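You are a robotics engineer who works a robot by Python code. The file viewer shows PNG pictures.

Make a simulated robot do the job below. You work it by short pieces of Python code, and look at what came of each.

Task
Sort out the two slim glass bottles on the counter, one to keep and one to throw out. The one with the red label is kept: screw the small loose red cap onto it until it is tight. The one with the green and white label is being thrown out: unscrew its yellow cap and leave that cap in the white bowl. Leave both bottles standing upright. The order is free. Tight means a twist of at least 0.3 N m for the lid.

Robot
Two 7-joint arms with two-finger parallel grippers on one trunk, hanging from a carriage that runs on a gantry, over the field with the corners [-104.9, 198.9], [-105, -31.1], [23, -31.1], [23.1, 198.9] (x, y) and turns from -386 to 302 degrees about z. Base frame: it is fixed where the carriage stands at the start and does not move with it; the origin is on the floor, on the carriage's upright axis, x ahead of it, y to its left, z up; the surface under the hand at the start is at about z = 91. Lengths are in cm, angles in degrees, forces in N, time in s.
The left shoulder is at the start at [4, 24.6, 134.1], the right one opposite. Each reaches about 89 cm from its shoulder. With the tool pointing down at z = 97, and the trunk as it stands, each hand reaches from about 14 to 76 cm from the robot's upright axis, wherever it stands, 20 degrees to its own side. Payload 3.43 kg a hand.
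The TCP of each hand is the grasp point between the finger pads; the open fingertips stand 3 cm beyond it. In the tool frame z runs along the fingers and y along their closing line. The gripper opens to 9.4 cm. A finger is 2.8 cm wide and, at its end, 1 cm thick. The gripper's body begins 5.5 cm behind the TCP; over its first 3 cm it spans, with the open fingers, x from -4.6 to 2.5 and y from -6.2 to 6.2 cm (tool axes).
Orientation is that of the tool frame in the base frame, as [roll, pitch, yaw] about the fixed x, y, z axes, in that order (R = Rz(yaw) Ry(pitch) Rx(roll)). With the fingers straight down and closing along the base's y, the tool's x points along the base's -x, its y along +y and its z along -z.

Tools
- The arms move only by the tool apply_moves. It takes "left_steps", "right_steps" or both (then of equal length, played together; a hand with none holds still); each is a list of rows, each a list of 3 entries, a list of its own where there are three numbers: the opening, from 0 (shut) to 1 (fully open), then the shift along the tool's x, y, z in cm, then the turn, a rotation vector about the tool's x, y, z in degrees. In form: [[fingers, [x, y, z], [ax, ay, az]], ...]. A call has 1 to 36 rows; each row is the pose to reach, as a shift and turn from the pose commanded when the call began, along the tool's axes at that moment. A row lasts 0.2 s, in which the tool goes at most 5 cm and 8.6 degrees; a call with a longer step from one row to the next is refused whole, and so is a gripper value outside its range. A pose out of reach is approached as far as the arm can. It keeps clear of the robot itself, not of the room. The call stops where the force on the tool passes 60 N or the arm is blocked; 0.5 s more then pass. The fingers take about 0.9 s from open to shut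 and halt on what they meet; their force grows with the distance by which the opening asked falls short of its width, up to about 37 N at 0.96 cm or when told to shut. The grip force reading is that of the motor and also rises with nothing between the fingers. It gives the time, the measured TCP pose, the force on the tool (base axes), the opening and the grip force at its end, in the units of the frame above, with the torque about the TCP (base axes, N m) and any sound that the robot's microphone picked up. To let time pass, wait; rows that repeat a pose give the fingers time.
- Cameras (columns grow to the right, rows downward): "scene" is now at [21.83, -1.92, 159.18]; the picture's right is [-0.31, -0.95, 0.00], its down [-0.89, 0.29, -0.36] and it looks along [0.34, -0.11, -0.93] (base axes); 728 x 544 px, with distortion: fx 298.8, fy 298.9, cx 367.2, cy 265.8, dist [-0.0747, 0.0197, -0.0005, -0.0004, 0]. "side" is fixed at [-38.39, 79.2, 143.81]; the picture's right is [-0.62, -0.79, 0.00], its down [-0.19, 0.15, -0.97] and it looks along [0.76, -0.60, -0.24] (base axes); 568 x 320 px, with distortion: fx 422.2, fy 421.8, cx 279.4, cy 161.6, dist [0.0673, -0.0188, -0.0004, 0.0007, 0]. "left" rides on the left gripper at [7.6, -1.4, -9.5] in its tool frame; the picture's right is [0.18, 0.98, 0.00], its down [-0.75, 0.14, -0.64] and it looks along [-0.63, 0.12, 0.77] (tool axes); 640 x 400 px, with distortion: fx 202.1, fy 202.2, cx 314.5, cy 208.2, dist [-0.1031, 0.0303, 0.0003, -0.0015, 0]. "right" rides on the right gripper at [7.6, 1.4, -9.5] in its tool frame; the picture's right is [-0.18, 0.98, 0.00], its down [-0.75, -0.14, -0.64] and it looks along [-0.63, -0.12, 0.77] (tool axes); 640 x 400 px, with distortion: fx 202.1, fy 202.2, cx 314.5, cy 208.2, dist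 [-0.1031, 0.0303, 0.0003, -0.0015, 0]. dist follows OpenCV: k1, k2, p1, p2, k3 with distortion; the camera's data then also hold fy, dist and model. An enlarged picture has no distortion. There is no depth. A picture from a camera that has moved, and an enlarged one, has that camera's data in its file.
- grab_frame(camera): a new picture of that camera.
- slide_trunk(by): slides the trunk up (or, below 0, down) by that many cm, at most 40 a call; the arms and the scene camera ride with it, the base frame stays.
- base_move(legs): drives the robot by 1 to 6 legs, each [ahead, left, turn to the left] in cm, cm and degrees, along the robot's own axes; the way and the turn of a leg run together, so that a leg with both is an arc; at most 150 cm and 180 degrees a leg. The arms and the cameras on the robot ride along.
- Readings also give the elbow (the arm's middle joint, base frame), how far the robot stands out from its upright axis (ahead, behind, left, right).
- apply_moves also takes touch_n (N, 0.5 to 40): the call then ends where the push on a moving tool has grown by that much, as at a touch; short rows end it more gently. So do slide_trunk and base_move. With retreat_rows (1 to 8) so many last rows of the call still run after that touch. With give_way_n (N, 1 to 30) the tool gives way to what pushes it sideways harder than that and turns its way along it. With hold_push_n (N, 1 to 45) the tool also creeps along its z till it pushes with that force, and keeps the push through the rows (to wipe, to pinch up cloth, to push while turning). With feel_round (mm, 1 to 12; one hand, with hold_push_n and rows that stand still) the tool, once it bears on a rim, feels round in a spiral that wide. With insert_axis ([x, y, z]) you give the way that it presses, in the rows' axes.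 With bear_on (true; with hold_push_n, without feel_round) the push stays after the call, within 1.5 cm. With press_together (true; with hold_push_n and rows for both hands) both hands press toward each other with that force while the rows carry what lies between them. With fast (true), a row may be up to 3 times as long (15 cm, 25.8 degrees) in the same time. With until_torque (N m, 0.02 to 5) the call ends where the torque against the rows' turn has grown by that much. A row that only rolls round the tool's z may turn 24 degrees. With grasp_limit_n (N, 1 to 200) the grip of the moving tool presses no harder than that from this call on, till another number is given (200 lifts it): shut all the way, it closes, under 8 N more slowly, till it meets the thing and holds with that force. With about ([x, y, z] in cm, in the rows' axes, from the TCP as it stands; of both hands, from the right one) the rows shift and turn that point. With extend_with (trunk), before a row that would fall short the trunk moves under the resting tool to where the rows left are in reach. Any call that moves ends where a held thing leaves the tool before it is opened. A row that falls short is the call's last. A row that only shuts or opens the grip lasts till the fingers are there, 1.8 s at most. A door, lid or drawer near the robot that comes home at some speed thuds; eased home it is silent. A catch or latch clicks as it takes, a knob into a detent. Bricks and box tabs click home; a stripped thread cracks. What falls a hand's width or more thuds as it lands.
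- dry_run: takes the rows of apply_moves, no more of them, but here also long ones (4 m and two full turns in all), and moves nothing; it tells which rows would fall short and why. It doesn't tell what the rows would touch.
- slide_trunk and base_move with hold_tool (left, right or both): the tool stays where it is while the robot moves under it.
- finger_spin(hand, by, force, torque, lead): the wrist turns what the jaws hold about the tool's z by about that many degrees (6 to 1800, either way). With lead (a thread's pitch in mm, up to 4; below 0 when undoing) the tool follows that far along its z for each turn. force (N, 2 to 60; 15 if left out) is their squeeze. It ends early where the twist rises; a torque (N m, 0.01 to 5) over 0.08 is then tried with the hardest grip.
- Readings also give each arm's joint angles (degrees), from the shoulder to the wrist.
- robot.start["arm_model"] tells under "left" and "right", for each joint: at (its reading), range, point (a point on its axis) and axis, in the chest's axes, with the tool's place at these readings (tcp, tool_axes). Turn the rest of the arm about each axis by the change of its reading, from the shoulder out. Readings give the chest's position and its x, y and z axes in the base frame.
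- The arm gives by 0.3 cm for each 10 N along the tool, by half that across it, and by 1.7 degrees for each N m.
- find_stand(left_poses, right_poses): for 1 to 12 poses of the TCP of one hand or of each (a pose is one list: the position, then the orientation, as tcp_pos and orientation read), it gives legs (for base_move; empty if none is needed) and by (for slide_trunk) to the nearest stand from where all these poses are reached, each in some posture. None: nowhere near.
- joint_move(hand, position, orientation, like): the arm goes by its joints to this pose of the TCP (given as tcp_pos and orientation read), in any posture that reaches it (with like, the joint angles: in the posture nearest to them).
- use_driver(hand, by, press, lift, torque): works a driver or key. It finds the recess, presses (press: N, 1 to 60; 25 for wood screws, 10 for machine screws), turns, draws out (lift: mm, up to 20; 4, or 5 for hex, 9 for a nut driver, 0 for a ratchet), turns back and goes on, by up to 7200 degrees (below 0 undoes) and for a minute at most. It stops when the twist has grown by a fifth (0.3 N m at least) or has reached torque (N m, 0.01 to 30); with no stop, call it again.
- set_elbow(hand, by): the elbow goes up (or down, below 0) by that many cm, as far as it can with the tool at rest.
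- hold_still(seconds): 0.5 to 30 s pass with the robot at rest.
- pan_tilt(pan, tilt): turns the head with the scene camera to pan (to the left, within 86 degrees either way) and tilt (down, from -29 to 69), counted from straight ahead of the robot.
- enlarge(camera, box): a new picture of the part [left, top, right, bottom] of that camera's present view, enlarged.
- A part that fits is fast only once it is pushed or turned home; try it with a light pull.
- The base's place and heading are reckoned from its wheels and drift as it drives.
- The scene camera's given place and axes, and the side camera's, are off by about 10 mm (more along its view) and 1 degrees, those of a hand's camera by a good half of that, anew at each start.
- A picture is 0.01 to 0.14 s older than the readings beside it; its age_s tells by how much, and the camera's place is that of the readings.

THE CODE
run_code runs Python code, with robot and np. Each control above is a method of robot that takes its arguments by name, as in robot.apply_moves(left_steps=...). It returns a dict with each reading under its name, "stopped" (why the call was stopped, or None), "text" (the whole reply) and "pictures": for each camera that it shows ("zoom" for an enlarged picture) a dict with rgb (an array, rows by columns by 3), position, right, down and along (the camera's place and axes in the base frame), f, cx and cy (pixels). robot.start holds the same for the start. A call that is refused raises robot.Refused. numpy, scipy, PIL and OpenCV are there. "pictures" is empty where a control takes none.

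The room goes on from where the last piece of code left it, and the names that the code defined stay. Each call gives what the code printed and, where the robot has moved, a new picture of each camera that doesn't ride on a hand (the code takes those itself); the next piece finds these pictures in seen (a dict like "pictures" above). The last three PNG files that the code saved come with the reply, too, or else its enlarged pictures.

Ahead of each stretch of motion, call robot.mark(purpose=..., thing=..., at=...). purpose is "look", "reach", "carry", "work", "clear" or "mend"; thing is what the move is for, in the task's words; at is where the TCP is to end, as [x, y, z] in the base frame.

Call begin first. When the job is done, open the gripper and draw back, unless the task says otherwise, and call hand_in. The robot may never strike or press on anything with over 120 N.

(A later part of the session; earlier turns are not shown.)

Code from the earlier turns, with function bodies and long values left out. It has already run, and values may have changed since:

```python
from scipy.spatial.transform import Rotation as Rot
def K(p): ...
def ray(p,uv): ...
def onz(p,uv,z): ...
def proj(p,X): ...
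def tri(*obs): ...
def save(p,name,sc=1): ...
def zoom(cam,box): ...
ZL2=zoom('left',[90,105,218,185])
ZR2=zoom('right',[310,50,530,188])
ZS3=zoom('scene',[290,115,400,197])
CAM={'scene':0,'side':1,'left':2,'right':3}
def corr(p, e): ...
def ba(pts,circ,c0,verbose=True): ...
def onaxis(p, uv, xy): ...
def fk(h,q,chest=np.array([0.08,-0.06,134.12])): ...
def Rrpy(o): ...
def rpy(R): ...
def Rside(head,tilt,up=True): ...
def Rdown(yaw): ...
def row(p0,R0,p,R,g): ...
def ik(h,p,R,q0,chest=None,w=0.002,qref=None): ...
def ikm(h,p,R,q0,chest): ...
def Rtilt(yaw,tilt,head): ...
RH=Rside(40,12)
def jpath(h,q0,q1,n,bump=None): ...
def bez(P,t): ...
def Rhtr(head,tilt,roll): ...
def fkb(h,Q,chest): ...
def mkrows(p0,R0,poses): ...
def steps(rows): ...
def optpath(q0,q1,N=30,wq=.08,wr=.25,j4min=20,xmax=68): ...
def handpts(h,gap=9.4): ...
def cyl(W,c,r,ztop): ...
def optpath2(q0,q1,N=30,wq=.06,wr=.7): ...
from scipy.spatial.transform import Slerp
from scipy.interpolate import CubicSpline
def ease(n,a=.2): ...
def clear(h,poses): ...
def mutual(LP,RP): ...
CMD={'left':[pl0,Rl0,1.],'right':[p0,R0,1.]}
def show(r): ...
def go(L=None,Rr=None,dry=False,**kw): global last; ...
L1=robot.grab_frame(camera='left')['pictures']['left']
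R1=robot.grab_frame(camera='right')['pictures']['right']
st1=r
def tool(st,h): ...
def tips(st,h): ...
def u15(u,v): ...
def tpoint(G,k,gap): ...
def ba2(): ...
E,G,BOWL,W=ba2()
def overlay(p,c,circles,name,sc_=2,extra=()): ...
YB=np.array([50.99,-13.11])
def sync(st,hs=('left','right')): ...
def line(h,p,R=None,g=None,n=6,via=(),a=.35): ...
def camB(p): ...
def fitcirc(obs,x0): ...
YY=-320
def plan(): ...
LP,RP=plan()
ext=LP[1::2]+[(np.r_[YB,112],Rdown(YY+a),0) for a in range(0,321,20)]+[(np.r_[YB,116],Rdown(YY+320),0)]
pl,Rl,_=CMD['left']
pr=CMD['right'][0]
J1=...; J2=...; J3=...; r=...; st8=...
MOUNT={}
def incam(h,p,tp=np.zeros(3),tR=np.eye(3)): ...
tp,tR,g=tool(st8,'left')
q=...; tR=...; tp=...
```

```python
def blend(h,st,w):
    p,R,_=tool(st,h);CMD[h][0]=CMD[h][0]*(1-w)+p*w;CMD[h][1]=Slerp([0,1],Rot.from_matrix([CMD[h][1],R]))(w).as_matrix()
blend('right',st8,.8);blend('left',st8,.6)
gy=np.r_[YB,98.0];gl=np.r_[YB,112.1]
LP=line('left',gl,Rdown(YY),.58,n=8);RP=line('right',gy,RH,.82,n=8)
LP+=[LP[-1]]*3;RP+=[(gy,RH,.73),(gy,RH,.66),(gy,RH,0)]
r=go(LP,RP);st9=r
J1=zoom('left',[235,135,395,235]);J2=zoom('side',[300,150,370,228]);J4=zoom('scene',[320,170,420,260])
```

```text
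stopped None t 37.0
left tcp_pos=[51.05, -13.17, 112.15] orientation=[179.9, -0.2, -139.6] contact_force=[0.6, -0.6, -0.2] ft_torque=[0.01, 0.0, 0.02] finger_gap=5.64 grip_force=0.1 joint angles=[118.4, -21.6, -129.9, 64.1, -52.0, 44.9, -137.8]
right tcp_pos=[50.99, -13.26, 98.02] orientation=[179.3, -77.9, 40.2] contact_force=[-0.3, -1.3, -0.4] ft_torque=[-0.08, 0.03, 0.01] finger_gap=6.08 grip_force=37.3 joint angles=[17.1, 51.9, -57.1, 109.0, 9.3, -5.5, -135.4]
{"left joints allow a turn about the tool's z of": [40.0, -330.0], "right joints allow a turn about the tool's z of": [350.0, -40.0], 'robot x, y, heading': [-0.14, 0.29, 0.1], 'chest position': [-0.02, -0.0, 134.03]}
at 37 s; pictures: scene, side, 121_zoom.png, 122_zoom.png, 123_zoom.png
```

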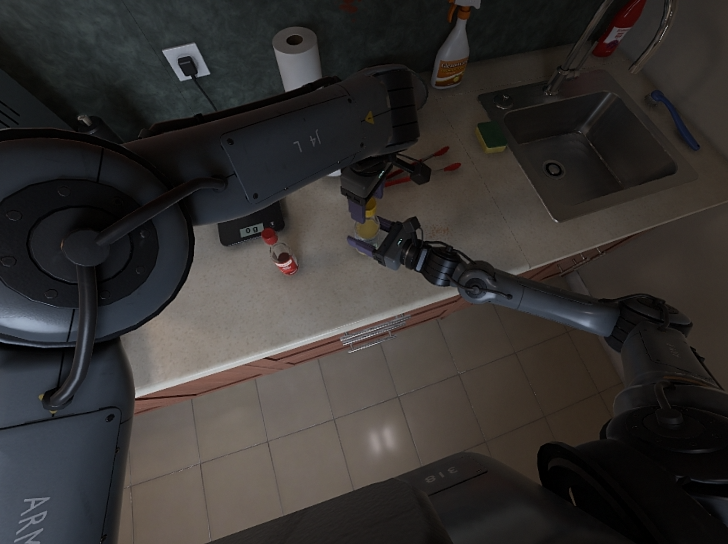

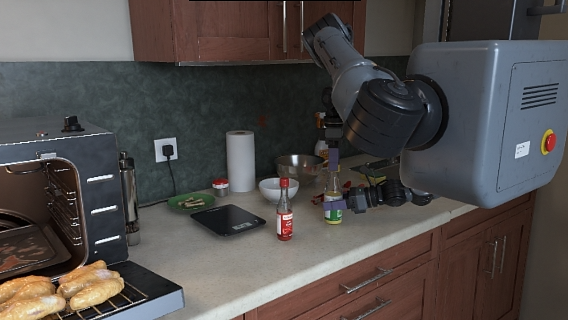

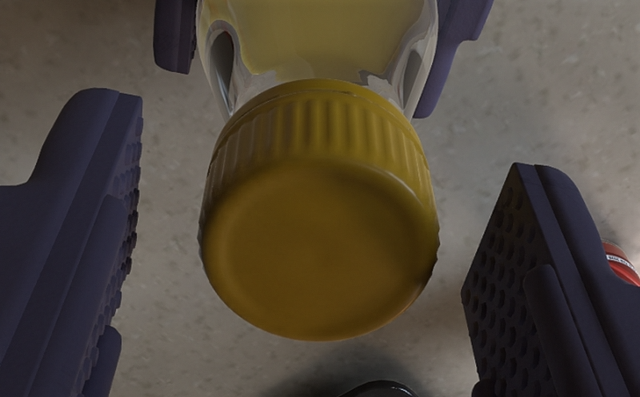

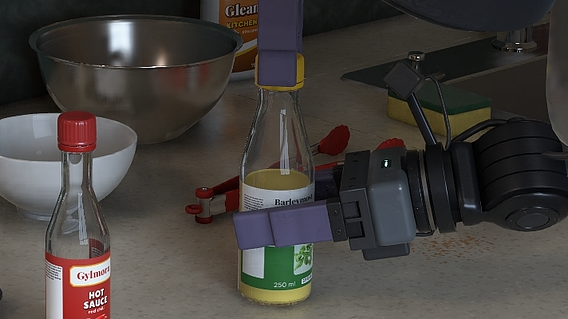

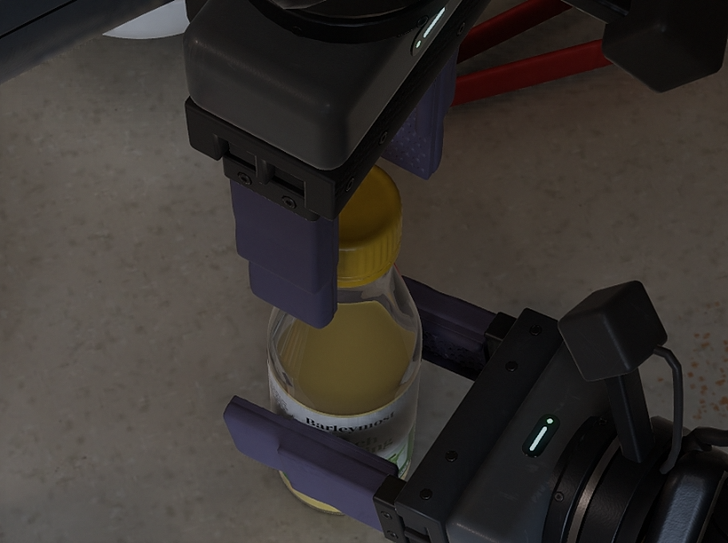

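```python
q=incam('left',J1);print(onz(q,(319,256),1.5))
robot.mark(purpose='work',thing='yellow cap: unscrew it from the bottle with the green and white label',at=[50.99,-13.11,112.5])
r=go([(gl,Rdown(YY),.46),(gl,Rdown(YY),0)],grasp_limit_n=200)
def helix(angs): return [(gl+[0,0,a/320*.36],Rdown(YY+a),0) for a in angs]
if 3.2<r['left_finger_gap']<4.1 and np.linalg.norm(r['left_contact_force'])<8:
    r=go(helix([3,8,16,26]))
J1=zoom('left',[235,135,395,235]);J2=zoom('side',[300,150,370,228]);J4=zoom('scene',[320,170,420,260])
```

```text
[0.08 0.05 1.5 ]
stopped None t 38.8
left tcp_pos=[51.02, -13.16, 112.16] orientation=[179.8, -0.2, -139.7] contact_force=[-0.2, 1.0, 0.3] ft_torque=[0.0, -0.02, -0.01] finger_gap=3.61 grip_force=37.4 joint angles=[118.5, -21.8, -130.0, 64.1, -52.0, 45.1, -137.9]
right tcp_pos=[51.0, -13.24, 98.02] orientation=[179.9, -77.8, 39.8] contact_force=[0.7, -1.2, -0.7] ft_torque=[0.03, 0.1, 0.02] finger_gap=6.08 grip_force=36.6 joint angles=[17.1, 51.8, -57.1, 109.0, 9.4, -5.4, -135.3]
{"left joints allow a turn about the tool's z of": [40.0, -330.0], 'robot x, y, heading': [-0.14, 0.29, 0.1], 'chest position': [-0.02, 0.01, 134.03]}
stopped None t 40.0
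left tcp_pos=[51.02, -13.2, 112.18] orientation=[179.7, -0.1, -113.9] contact_force=[0.6, 1.4, 2.2] ft_torque=[0.03, 0.02, -0.11] finger_gap=3.61 grip_force=36.3 joint angles=[114.5, -20.9, -124.1, 60.4, -61.9, 40.8, -119.4]
right tcp_pos=[50.99, -13.25, 98.02] orientation=[179.8, -77.9, 40.1] contact_force=[0.5, -1.5, -0.3] ft_torque=[0.07, 0.04, 0.14] finger_gap=6.08 grip_force=36.8 joint angles=[17.1, 51.9, -57.1, 108.8, 9.3, -5.0, -135.3]
{"left joints allow a turn about the tool's z of": [70.0, -300.0], 'robot x, y, heading': [-0.14, 0.29, 0.1], 'chest position': [-0.01, 0.02, 134.09]}
at 40 s; pictures: scene, side, 127_zoom.png, 128_zoom.png, 129_zoom.png
```

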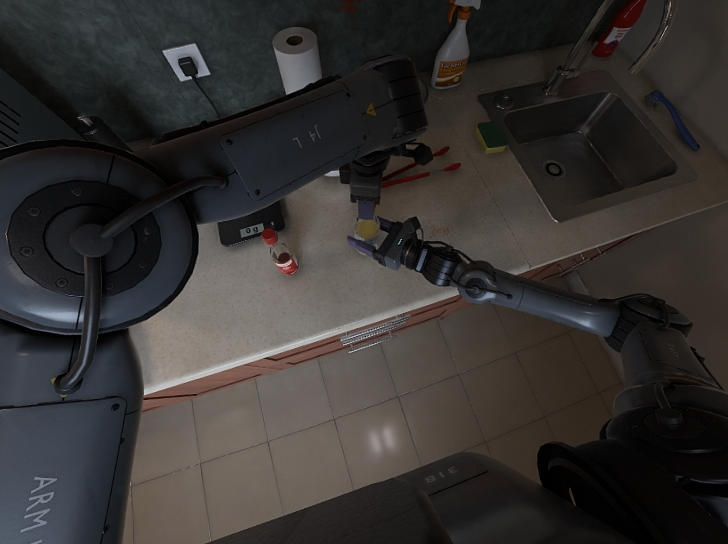

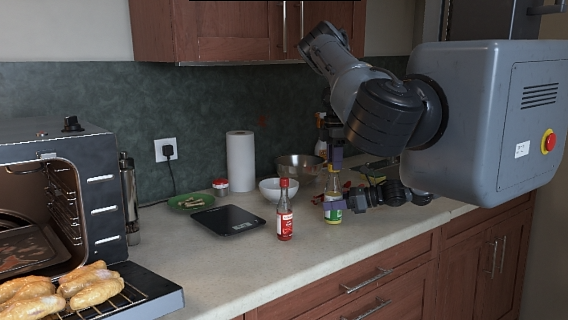

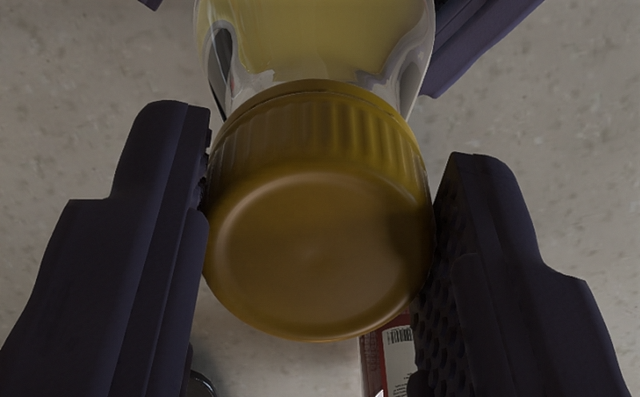

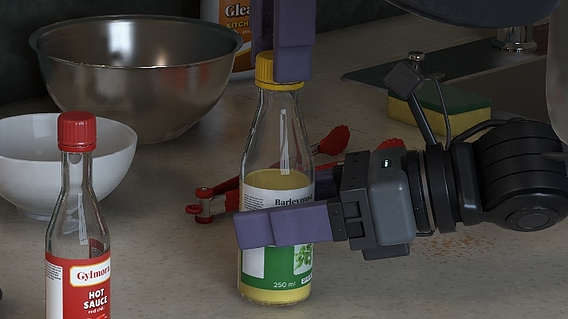

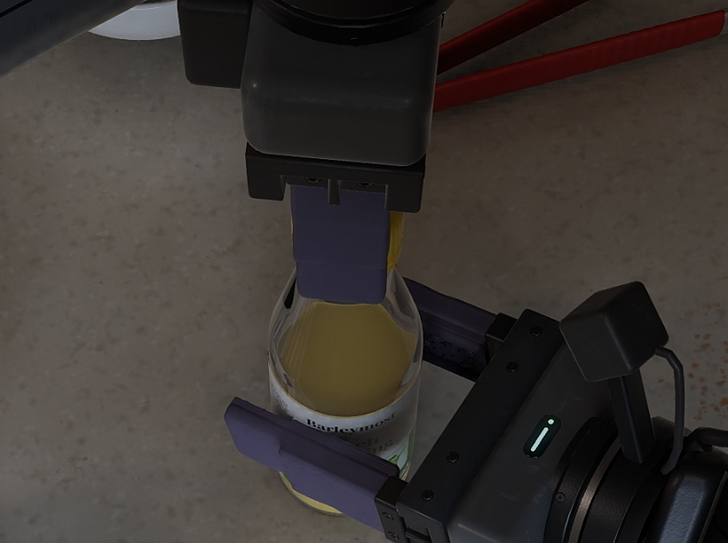

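```python
def helix(angs): return [(gl+[0,0,a/315*.44],Rdown(YY+a),0) for a in angs]
LP=helix(26+289*ease(17,.15))
go(LP,dry=True)
r=go(LP,until_torque=.6);st10=r
J1=zoom('left',[235,135,395,235]);J2=zoom('side',[305,150,361,186])
```

```text
['n 17 len 0 max 0.0 rot 289 max 19.0 dv 289 max 19.0']
every row is in reach
stopped None t 43.8
left tcp_pos=[51.09, -13.16, 112.49] orientation=[179.9, -0.4, 175.2] contact_force=[-0.9, 1.6, 0.1] ft_torque=[0.04, 0.05, -0.02] finger_gap=3.61 grip_force=36.5 joint angles=[108.0, -19.7, -112.9, 53.7, -76.5, 31.0, 158.8]
right tcp_pos=[51.0, -13.24, 98.02] orientation=[180.0, -77.7, 39.6] contact_force=[0.8, -0.3, -0.2] ft_torque=[0.05, 0.0, -0.05] finger_gap=6.08 grip_force=37.3 joint angles=[17.1, 51.9, -57.1, 109.0, 9.3, -5.5, -135.3]
{"left joints allow a turn about the tool's z of": [360.0, -10.0], 'robot x, y, heading': [-0.14, 0.29, 0.1], 'chest position': [-0.01, 0.03, 134.03]}
at 44 s; pictures: scene, side, 133_zoom.png, 134_zoom.png
```

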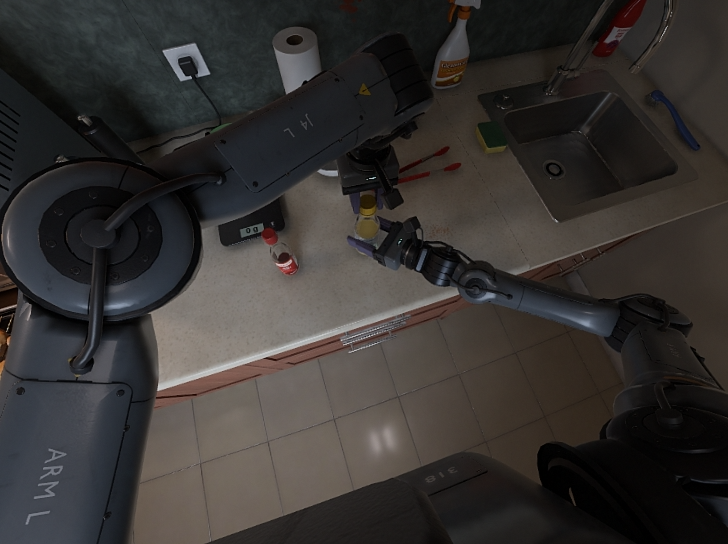

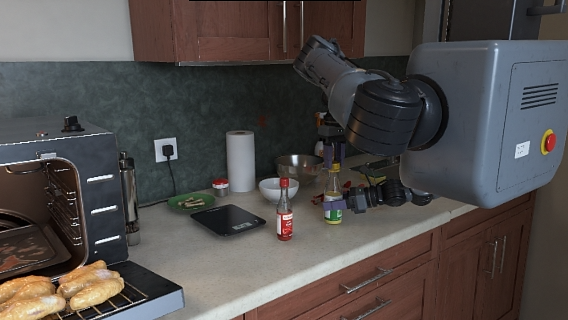

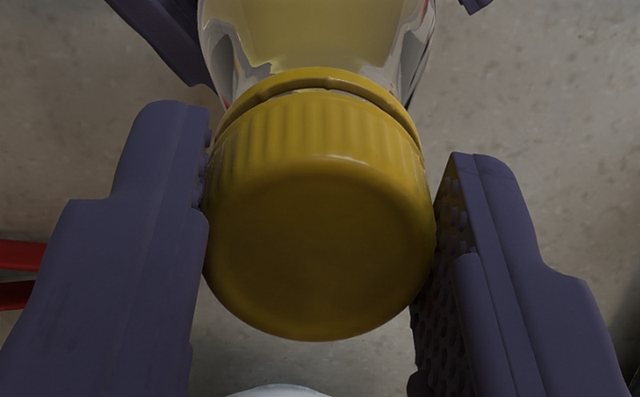

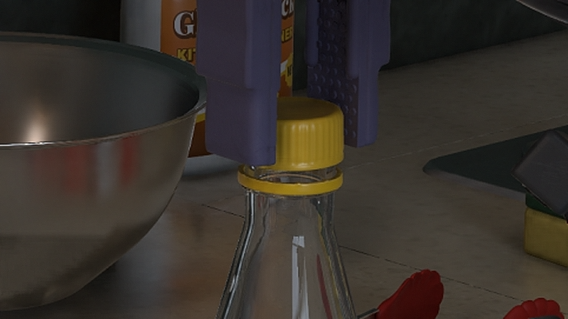

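```python
robot.mark(purpose='carry',thing='yellow cap: lift it off the bottle',at=[50.99,-13.11,115.5])
pl,Rl,_=CMD['left']
r=go([(pl+[0,0,z],Rl,0) for z in(.15,.35,.6,1.,1.5,2.,2.5,3.)],touch_n=6);st11=r
J1=zoom('left',[200,60,440,210]);J2=zoom('side',[300,145,370,228])
```

```text
stopped None t 45.7
left tcp_pos=[51.06, -13.12, 115.61] orientation=[-179.9, -0.2, 174.9] contact_force=[0.4, 1.1, 0.4] ft_torque=[0.0, -0.01, 0.01] finger_gap=3.61 grip_force=36.3 joint angles=[113.1, -20.5, -115.5, 54.4, -74.9, 37.3, 159.9]
right tcp_pos=[50.99, -13.23, 98.02] orientation=[179.5, -77.8, 40.3] contact_force=[-0.3, -0.7, 0.9] ft_torque=[-0.05, 0.0, 0.04] finger_gap=6.08 grip_force=36.7 joint angles=[17.1, 51.9, -57.1, 109.0, 9.4, -5.5, -135.4]
{"left joints allow a turn about the tool's z of": [110.0, -10.0], 'robot x, y, heading': [-0.14, 0.29, 0.1], 'chest position': [0.07, 0.01, 133.91]}
at 46 s; pictures: scene, side, 137_zoom.png, 138_zoom.png
```

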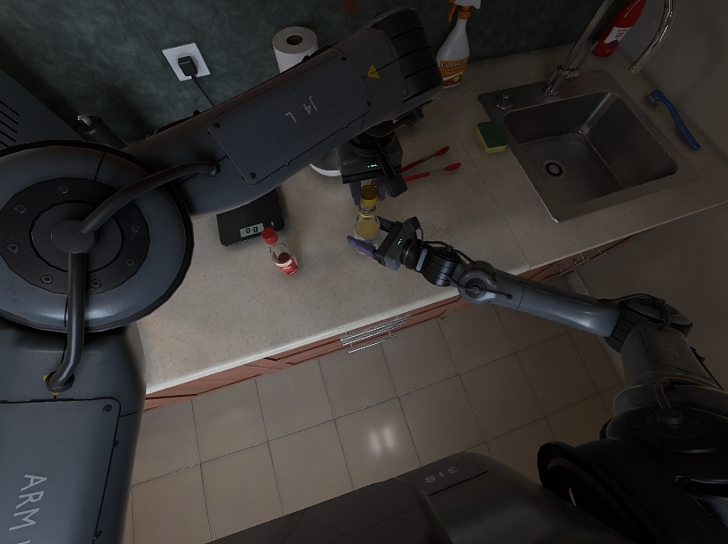

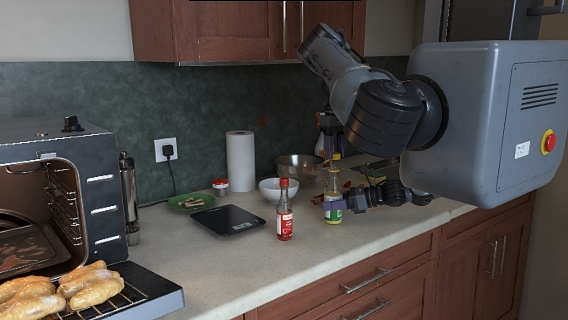

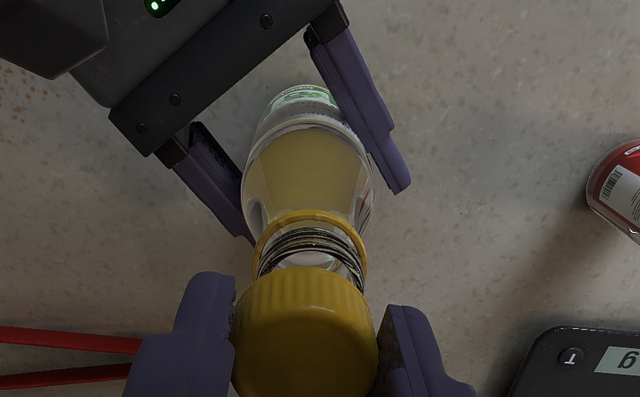

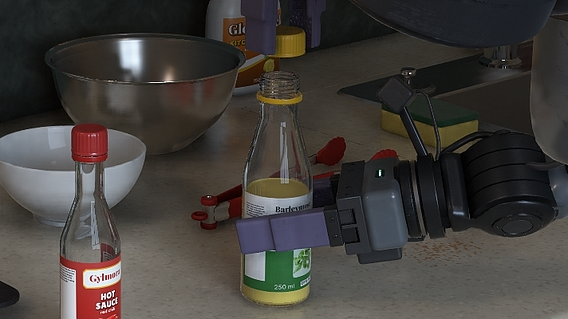

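```python
bf,e=fitcirc([('scene',ZS3,[(218,320),(240,281),(295,262),(350,278),(374,320),(235,362)]),('left',ZL2,[(273,170),(285,140),(290,208),(335,240),(375,250),(402,238)]),('right',ZR2,[(123,312),(135,288),(160,278),(150,339)])],[78,-12.2,92,3.3]);print('bowl floor',bf,e,BOWL)
for D,Dy,tl in((16,0,10),(17,0,5),(15,-4,5),(18,0,0)):
    Rb=Rtilt(-35,tl,-30);capb=np.array([77.7-D,-12.2-Dy,bf[2]+.4]);fin=capb-3.3*Rb[:,2];hi=fin+[0,0,9.5]
    pl=CMD['left'][0];pr=CMD['right'][0]
    LP=line('left',hi,Rb,n=12,via=[pl+[6,0,1],hi+[0,0,7]])
    RP=line('right',[34,-33,106],RH,n=12,via=[pr-12*RH[:,2]]);RP=[(a,b,.88) for a,b,_ in RP]
    print(D,Dy,tl,hi,clear('left',[(p,R,.39) for p,R,g in LP[3:]]),clear('right',RP))
    qq,e=ik('left',hi,Rb,np.array(st11['left_joint angles']));print(qq,e,fk('left',qq)[2][3:6]+[D,Dy,0])
    go(LP+[(fin,Rb,0)],RP+[RP[-1]],dry=True)
```

```text
bowl floor [ 78.   -12.08  92.16   3.37] 0.18241577621466662 [ 77.96 -12.17  97.8    7.44]
16 0 10 [ 61.2  -11.91 105.31] {'yel': np.float64(1.4), 'red': np.float64(9.5), 'z': np.float64(11.1), 'cab': np.float64(9.8)} {'yel': np.float64(1.2), 'red': np.float64(12.0), 'z': np.float64(3.7), 'cab': np.float64(28.3)}
[ 100.21  -23.   -132.74   40.19  -53.93   34.09  130.28] 0.07364823086234393 [[ 50.27   9.21 137.41]
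 [ 69.12 -10.76 129.85]
 [ 74.29 -10.19 124.02]]
['n 13 len 26 max 9.5 rot 32 max 3.5 dv 32 max 3.5', 'n 13 len 27 max 3.2 rot 0 max 0.0 dv 0 max 0.0']
left hand would fall short: row 4, 5, 6, 7, 8, 9, 10, 13 (row 4: joint 2 at its end (1 is at the shoulder); short by 0.5 cm and 1.0 degrees; another posture of the arm reaches the last pose; with extend_with the robot looks for a place from which the rows are in reach)
17 0 5 [ 60.45 -12.06 105.35] {'yel': np.float64(1.3), 'red': np.float64(10.2), 'z': np.float64(11.2), 'cab': np.float64(9.0)} {'yel': np.float64(1.2), 'red': np.float64(12.0), 'z': np.float64(3.7), 'cab': np.float64(28.3)}
[ 101.52  -23.   -134.17   41.94  -54.23   38.29  131.35] 1.2919675889929978 [[ 51.22   9.26 138.05]
 [ 69.85 -10.74 130.04]
 [ 75.1  -10.01 124.29]]
['n 13 len 26 max 9.5 rot 30 max 3.4 dv 30 max 3.4', 'n 13 len 27 max 3.2 rot 0 max 0.0 dv 0 max 0.0']
left hand would fall short: row 4, 5, 6, 7, 8, 9, 10, 11, 12, 13 (row 4: joint 2 at its end (1 is at the shoulder); short by 1.7 cm and 3.0 degrees; no clear posture reaches the last pose from here; it does with the tool turned by [-9.0, -12.0, 0.0] degrees about the base axes; with extend_with the robot looks for a place from which the rows are in reach)
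15 -4 5 [ 62.45  -8.06 105.35] {'yel': np.float64(1.5), 'red': np.float64(6.8), 'z': np.float64(11.2), 'cab': np.float64(7.8)} {'yel': np.float64(1.2), 'red': np.float64(12.0), 'z': np.float64(3.7), 'cab': np.float64(28.3)}
[ 102.52  -23.   -145.56   40.7   -44.9    47.17  136.  ] 0.03906882674205106 [[ 49.41   5.7  138.22]
 [ 69.93 -11.86 129.18]
 [ 75.98 -11.19 124.27]]
['n 13 len 28 max 9.5 rot 30 max 3.4 dv 30 max 3.4', 'n 13 len 27 max 3.2 rot 0 max 0.0 dv 0 max 0.0']
left hand would fall short: row 4, 5, 6, 7, 8, 13 (row 4: joint 2 at its end (1 is at the shoulder); short by 1.1 cm and 2.0 degrees; another posture of the arm reaches the last pose; with extend_with the robot looks for a place from which the rows are in reach)
18 0 0 [ 59.7  -12.2  105.36] {'yel': np.float64(1.2), 'red': np.float64(11.0), 'z': np.float64(11.4), 'cab': np.float64(8.3)} {'yel': np.float64(1.2), 'red': np.float64(12.0), 'z': np.float64(3.7), 'cab': np.float64(28.3)}
[ 102.86  -23.   -135.9    43.87  -53.79   42.63  132.82] 2.527611638453913 [[ 52.16   9.32 138.69]
 [ 70.59 -10.62 130.1 ]
 [ 75.94  -9.8  124.46]]
['n 13 len 25 max 9.5 rot 30 max 3.3 dv 30 max 3.3', 'n 13 len 27 max 3.2 rot 0 max 0.0 dv 0 max 0.0']
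left hand would fall short: row 3, 4, 5, 6, 7, 8, 9, 10, 11, 12, 13 (row 3: joint 2 at its end (1 is at the shoulder); short by 0.6 cm and 1.0 degrees; no clear posture reaches the last pose from here; it does with the tool turned by [-9.0, -12.0, 0.0] degrees about the base axes; with extend_with the robot looks for a place from which the rows are in reach)
at 46 s; pictures: scene, side
```

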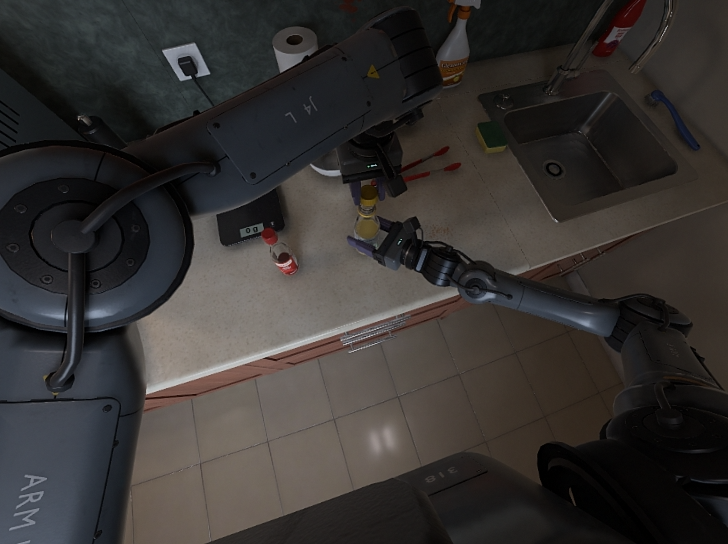

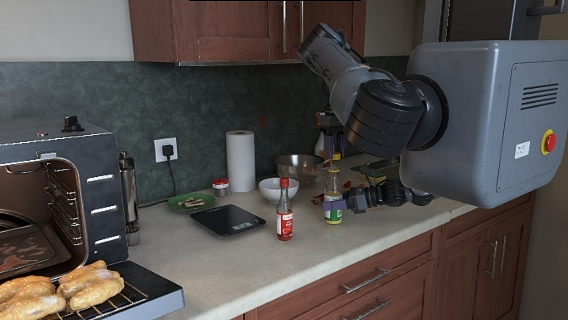

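```python
def carry(D,Dy,tl):
    Rb=Rtilt(-30,tl,-30);capb=np.array([77.9-D,-12.1-Dy,bf[2]+.45]);fin=capb-3.3*Rb[:,2];hi=fin+[-.5,0,10.5]
    pl=CMD['left'][0];pr=CMD['right'][0]
    LP=line('left',hi,Rb,n=12,via=[pl+[5,4.5,0.5],hi+[-2,0,6]])
    RP=line('right',[38,-27,104],RH,n=12,via=[pr-11*RH[:,2]]);RP=[(a,b,.88) for a,b,_ in RP]
    return LP,RP,fin,hi,Rb
for D,Dy,tl in((15,-6,10),(15,-7,8),(15,-8,6),(15,-9,5)):
    LP,RP,fin,hi,Rb=carry(D,Dy,tl)
    print(D,Dy,tl,hi,[float(clear('left',[(p,R,.39)])['yel']) for p,R,g in LP],clear('left',LP)['red'])
    print('ride',clear('right',[(RP[-1][0]+t*np.array([D,Dy,0]),RH,.88) for t in np.linspace(0,1,12)]))
    qq,e=ik('left',hi,Rb,np.array(st11['left_joint angles']));print(qq,e,fk('left',qq)[2][3:6]+[D,Dy,0])
    go(LP+[(fin,Rb,0)],RP+[RP[-1]],dry=True)
```

```text
15 -6 10 [ 61.9   -5.81 106.36] [1.9, 1.9, 1.7, 1.3, 1.2, 2.6, 3.3, 4.2, 4.2, 3.5, 3.2, 3.2] 5.1
ride {'yel': np.float64(9.6), 'red': np.float64(28.7), 'z': np.float64(9.6), 'cab': np.float64(23.9)}
[ 104.36  -11.57 -128.68   54.11  -53.63   28.38  134.17] 0.0003225071388852635 [[ 51.25   9.38 140.34]
 [ 69.47 -10.6  131.39]
 [ 74.04 -10.16 125.07]]
['n 13 len 28 max 10.5 rot 27 max 3.0 dv 27 max 3.0', 'n 13 len 20 max 2.3 rot 0 max 0.0 dv 0 max 0.0']
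every row is in reach
15 -7 8 [ 62.    -4.87 106.38] [1.9, 1.9, 1.7, 1.3, 1.3, 2.9, 3.7, 4.7, 4.7, 4.1, 4.0, 4.0] 4.8
ride {'yel': np.float64(10.1), 'red': np.float64(28.8), 'z': np.float64(9.6), 'cab': np.float64(23.9)}
[ 104.29  -12.05 -130.06   52.29  -54.66   31.4   132.71] 0.0003538327180658579 [[ 51.2    8.15 140.23]
 [ 70.04 -11.31 131.41]
 [ 74.7  -10.54 125.19]]
['n 13 len 29 max 10.5 rot 26 max 2.9 dv 26 max 2.9', 'n 13 len 20 max 2.3 rot 0 max 0.0 dv 0 max 0.0']
every row is in reach
15 -8 6 [ 62.1   -3.93 106.39] [1.9, 1.9, 1.7, 1.3, 1.5, 3.2, 4.1, 5.2, 5.2, 4.8, 4.7, 4.8] 4.7
ride {'yel': np.float64(10.6), 'red': np.float64(28.8), 'z': np.float64(9.6), 'cab': np.float64(23.9)}
[ 104.19  -12.67 -131.82   50.36  -55.53   34.64  131.3 ] 0.00046070231709244514 [[ 51.14   6.86 140.08]
 [ 70.6  -12.03 131.37]
 [ 75.37 -10.93 125.29]]
['n 13 len 29 max 10.5 rot 26 max 2.9 dv 26 max 2.9', 'n 13 len 20 max 2.3 rot 0 max 0.0 dv 0 max 0.0']
every row is in reach
15 -9 5 [ 62.15  -2.96 106.4 ] [1.9, 1.9, 1.7, 1.3, 1.7, 3.5, 4.5, 5.8, 5.7, 5.5, 5.5, 5.5] 4.6
ride {'yel': np.float64(11.0), 'red': np.float64(28.8), 'z': np.float64(9.6), 'cab': np.float64(23.9)}
[ 104.34  -12.1  -132.44   50.42  -55.96   35.73  130.44] 0.0004884513716572415 [[ 51.23   6.21 140.16]
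 [ 70.94 -12.39 131.39]
 [ 75.71 -11.12 125.32]]
['n 13 len 30 max 10.5 rot 25 max 2.8 dv 25 max 2.8', 'n 13 len 20 max 2.3 rot 0 max 0.0 dv 0 max 0.0']
every row is in reach
at 46 s; pictures: scene, side
```

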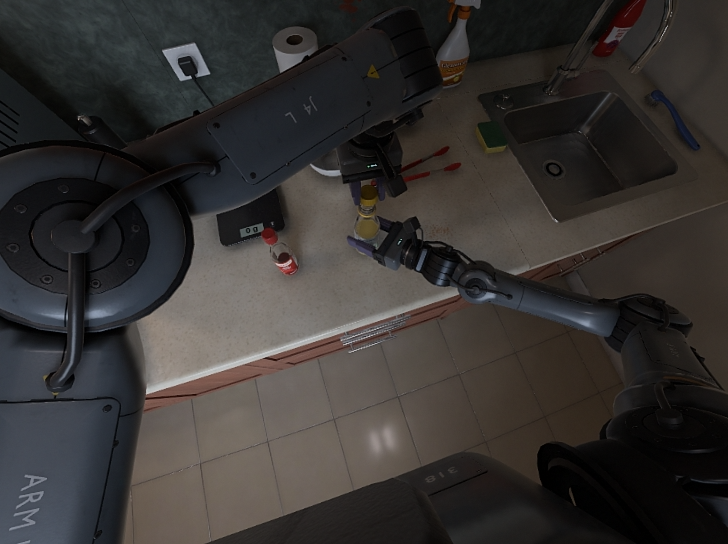

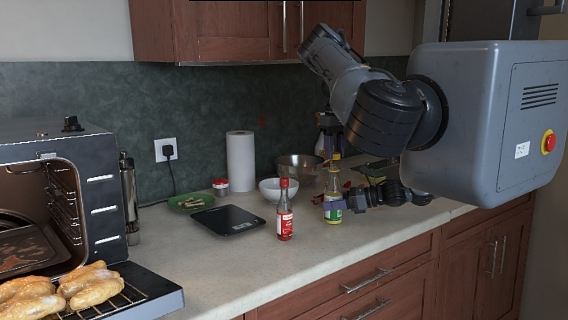

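```python
D,Dy=15,-7
LP,RP,fin,hi,Rb=carry(D,Dy,8)
pl,Rl,_=CMD['left'];pr=CMD['right'][0]
LP=line('left',hi,Rb,n=12,via=[pl+[5,4.5,1.5],hi+[-2,0,6]])
RP=line('right',[36,-28,105],RH,n=12,via=[pr-11*RH[:,2]]);RP=[(a,b,.92) for a,b,_ in RP]
LP=[(pl,Rl,0)]+LP;RP=[(pr,RH,.92)]+RP
d=robot.dry_run(left_steps=mkrows(pl,Rl,LP),right_steps=mkrows(pr,RH,RP))['text'];print(d)
if d.startswith('every'):
    robot.mark(purpose='carry',thing='yellow cap, into the white bowl (right hand lets go of the bottle)',at=[float(fin[0]+D),float(fin[1]+Dy),float(fin[2])])
    r=go(LP,RP)
    if not r['stopped']:
        print(fk('left',np.array(r['left_joint angles']),np.array(r['chest position']))[2][3:6])
        r=robot.base_move(legs=[[D,Dy,0]]);show(r);st12=r
        M1=robot.grab_frame(camera='left')['pictures']['left'];M2=zoom('side',[235,140,355,235])
        cc=[BOWL,bf]
        overlay(M1,'left',cc,'a.png');overlay(M2,'side',cc,'b.png')
```

```text
every row is in reach
stopped None t 49.4
left tcp_pos=[61.97, -4.79, 106.14] orientation=[-179.9, 8.0, 150.4] contact_force=[-0.3, 0.2, -0.3] ft_torque=[0.01, -0.02, 0.0] finger_gap=3.61 grip_force=36.7 joint angles=[103.0, -11.8, -127.4, 50.7, -57.5, 29.6, 130.3]
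right tcp_pos=[36.01, -27.89, 105.1] orientation=[179.5, -77.8, 40.3] contact_force=[-0.6, -0.2, -0.5] ft_torque=[0.02, 0.01, -0.02] finger_gap=8.69 grip_force=0.0 joint angles=[-5.4, 94.2, -59.6, 131.5, 38.7, 9.4, -127.0]
{"left joints allow a turn about the tool's z of": [320.0, -70.0], "right joints allow a turn about the tool's z of": [290.0, -40.0], 'robot x, y, heading': [-0.14, 0.29, 0.1], 'chest position': [0.07, 0.02, 133.9]}
[[ 36.32  15.29 139.4 ]
 [ 55.3   -4.37 131.35]
 [ 59.73  -3.52 124.98]]
stopped None t 51.1
left tcp_pos=[77.23, -11.93, 106.36] orientation=[-179.9, 8.1, 150.2] contact_force=[-0.6, -0.3, 0.3] ft_torque=[0.01, 0.0, 0.0] finger_gap=3.61 grip_force=36.6 joint angles=[103.0, -11.8, -127.5, 50.6, -57.6, 29.7, 130.3]
right tcp_pos=[51.24, -35.08, 105.01] orientation=[179.1, -77.8, 40.3] contact_force=[0.6, -0.2, 0.4] ft_torque=[0.0, -0.03, 0.02] finger_gap=8.69 grip_force=0.1 joint angles=[-5.4, 94.2, -59.6, 131.4, 38.7, 9.4, -127.0]
{'robot x, y, heading': [15.5, -6.86, -0.2], 'chest position': [15.36, -7.02, 133.99]}
at 51 s; pictures: scene, side, a.png, b.png
```

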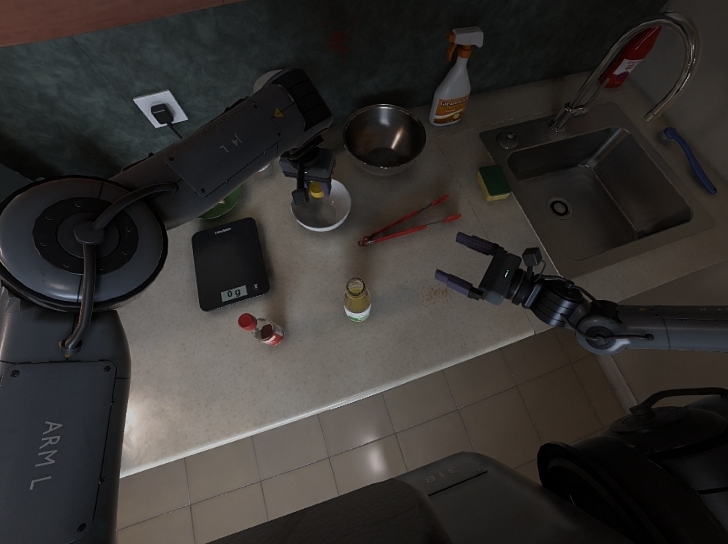

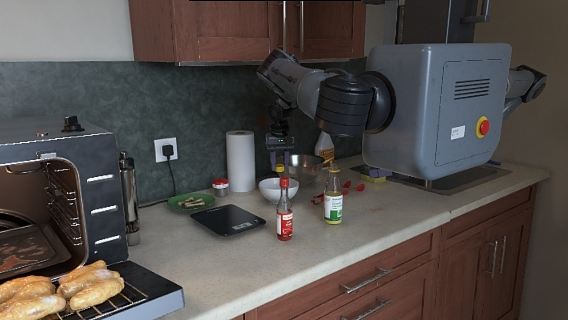

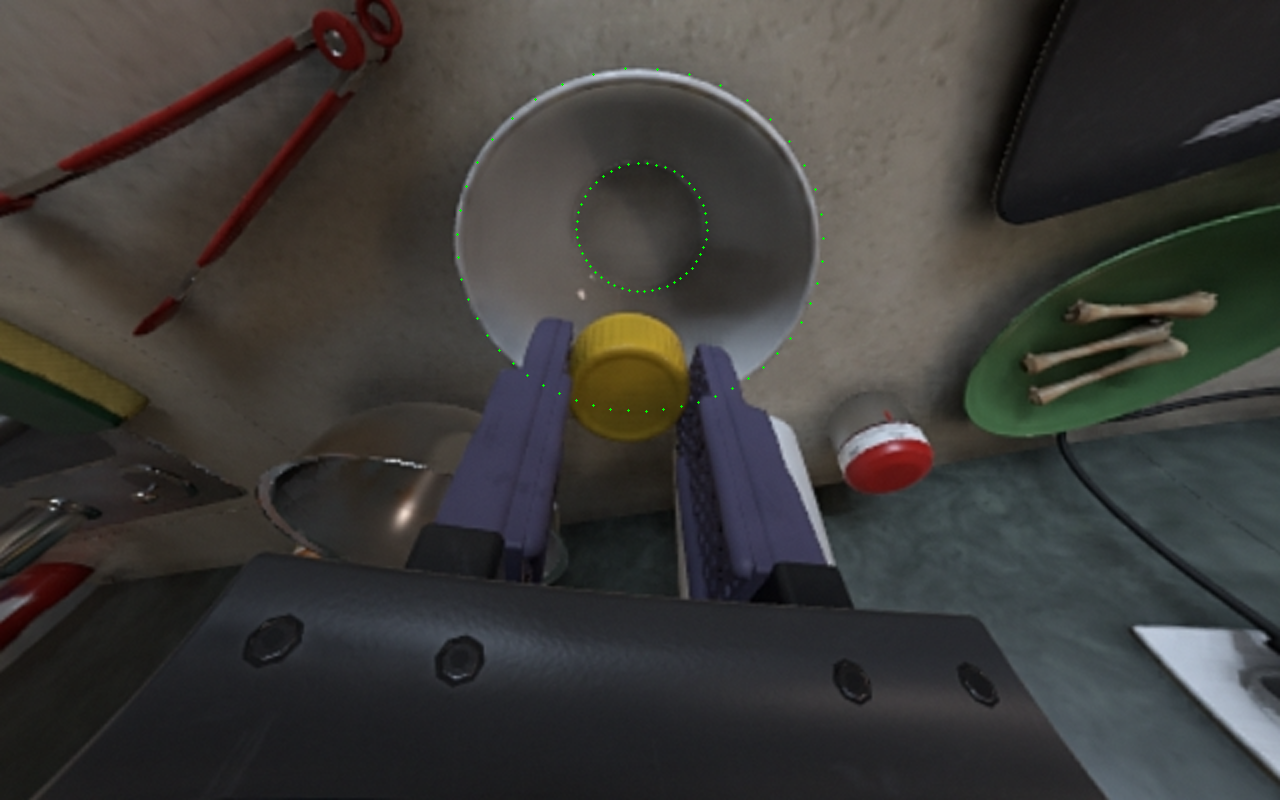

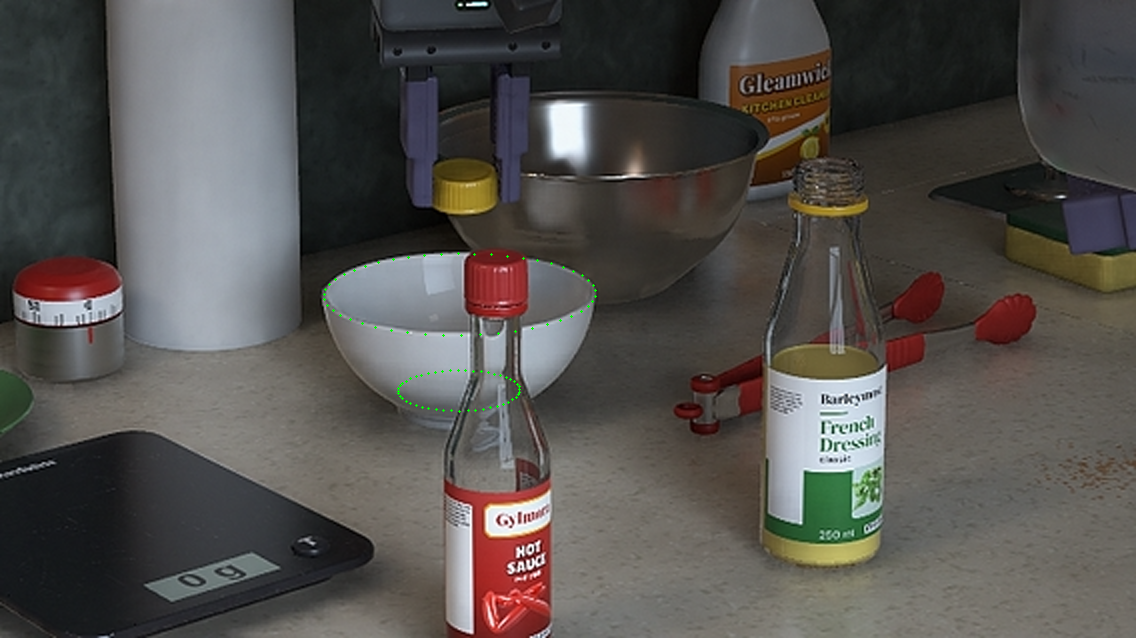

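```python
sync(st12)
finw=np.array([77.9,-12.15,92.62])-3.3*Rb[:,2]
LP=line('left',finw,Rb,n=9,a=.45)
d=robot.dry_run(left_steps=mkrows(*CMD['left'][:2],LP))['text'];print(d)
if d.startswith('every'):
    r=go(LP)
    N1=zoom('left',[200,80,440,230])
    if not r['stopped'] and np.linalg.norm(r['left_contact_force'])<8:
        robot.mark(purpose='clear',thing='yellow cap in the white bowl',at=[70.,-5.,112.])
        r=go([(finw,Rb,.48)]+[(p,R,.48+.42*max(0,(p[2]-102)/10)) for p,R,g in line('left',[70,-5,112],Rb,n=10,via=[finw+[-.8,.5,12]])])
    N2=zoom('left',[200,80,440,230]);N3=zoom('side',[235,150,365,250])
```

```text
every row is in reach
stopped None t 53.3
left tcp_pos=[77.52, -12.06, 95.76] orientation=[-179.9, 8.1, 150.2] contact_force=[0.5, -0.5, 0.2] ft_torque=[0.02, 0.0, 0.01] finger_gap=3.61 grip_force=37.0 joint angles=[87.8, -16.0, -128.0, 35.9, -56.4, 23.8, 122.8]
right tcp_pos=[51.24, -35.09, 104.99] orientation=[179.4, -77.8, 40.2] contact_force=[0.4, 0.4, -0.4] ft_torque=[0.03, 0.02, 0.02] finger_gap=8.69 grip_force=0.1 joint angles=[-5.4, 94.1, -59.6, 131.4, 38.6, 9.4, -127.0]
{"left joints allow a turn about the tool's z of": [310.0, -70.0], 'robot x, y, heading': [15.54, -6.88, -0.2], 'chest position': [15.38, -7.04, 134.03]}
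stopped None t 56.3
left tcp_pos=[70.04, -5.11, 112.04] orientation=[179.8, 7.8, 149.9] contact_force=[0.0, -0.2, 0.1] ft_torque=[-0.01, -0.03, 0.04] finger_gap=8.32 grip_force=0.0 joint angles=[109.4, 10.1, -111.6, 84.1, -68.2, 15.3, 135.1]
right tcp_pos=[51.24, -35.09, 104.97] orientation=[179.4, -77.8, 40.2] contact_force=[0.4, 0.6, 0.1] ft_torque=[0.01, 0.02, 0.03] finger_gap=8.69 grip_force=0.0 joint angles=[-5.4, 94.0, -59.6, 131.3, 38.6, 9.5, -127.1]
{"left joints allow a turn about the tool's z of": [330.0, -40.0], 'robot x, y, heading': [15.54, -6.89, -0.2], 'chest position': [15.22, -7.08, 134.2]}
at 56 s; pictures: scene, side, 158_zoom.png, 160_zoom.png, 161_zoom.png
```

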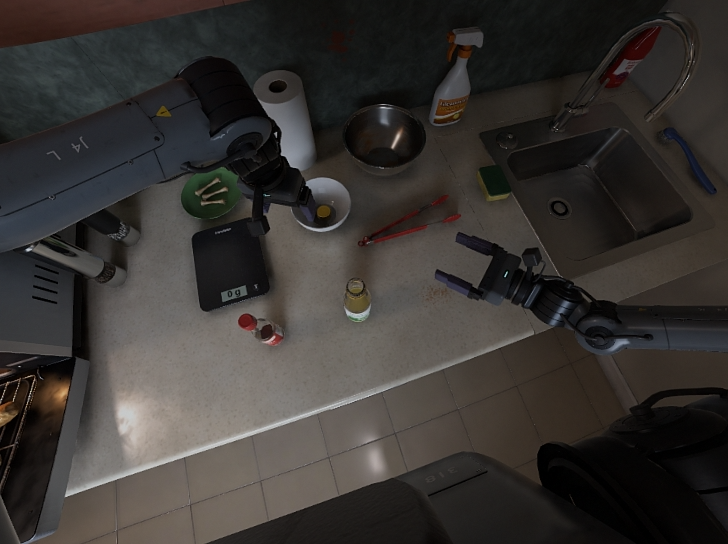

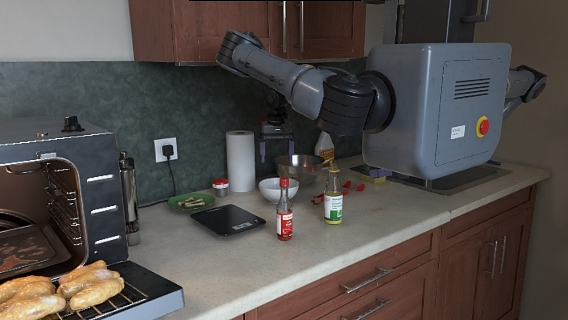

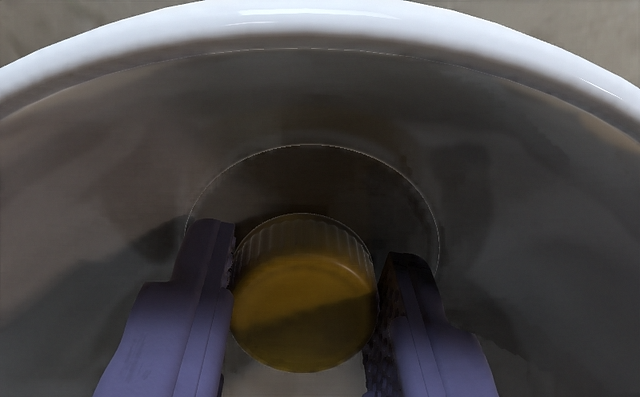

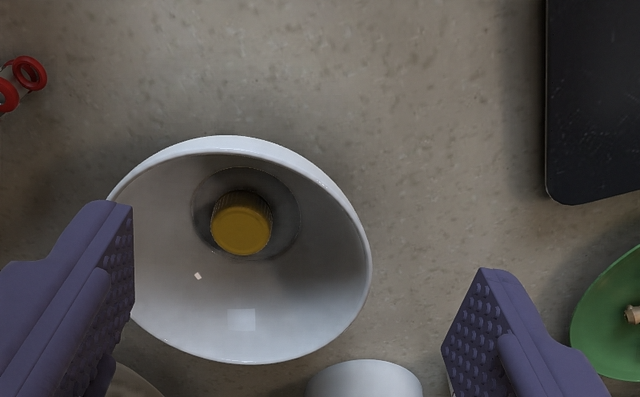

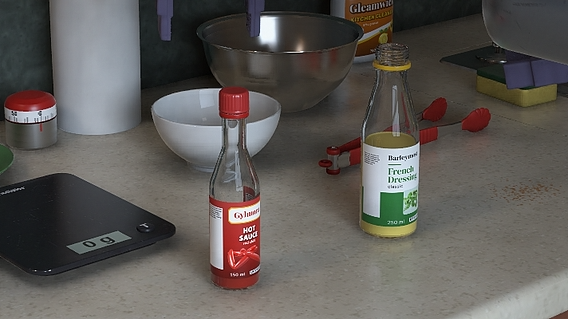

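Request:
hand_in()

```text
Handed in.
```

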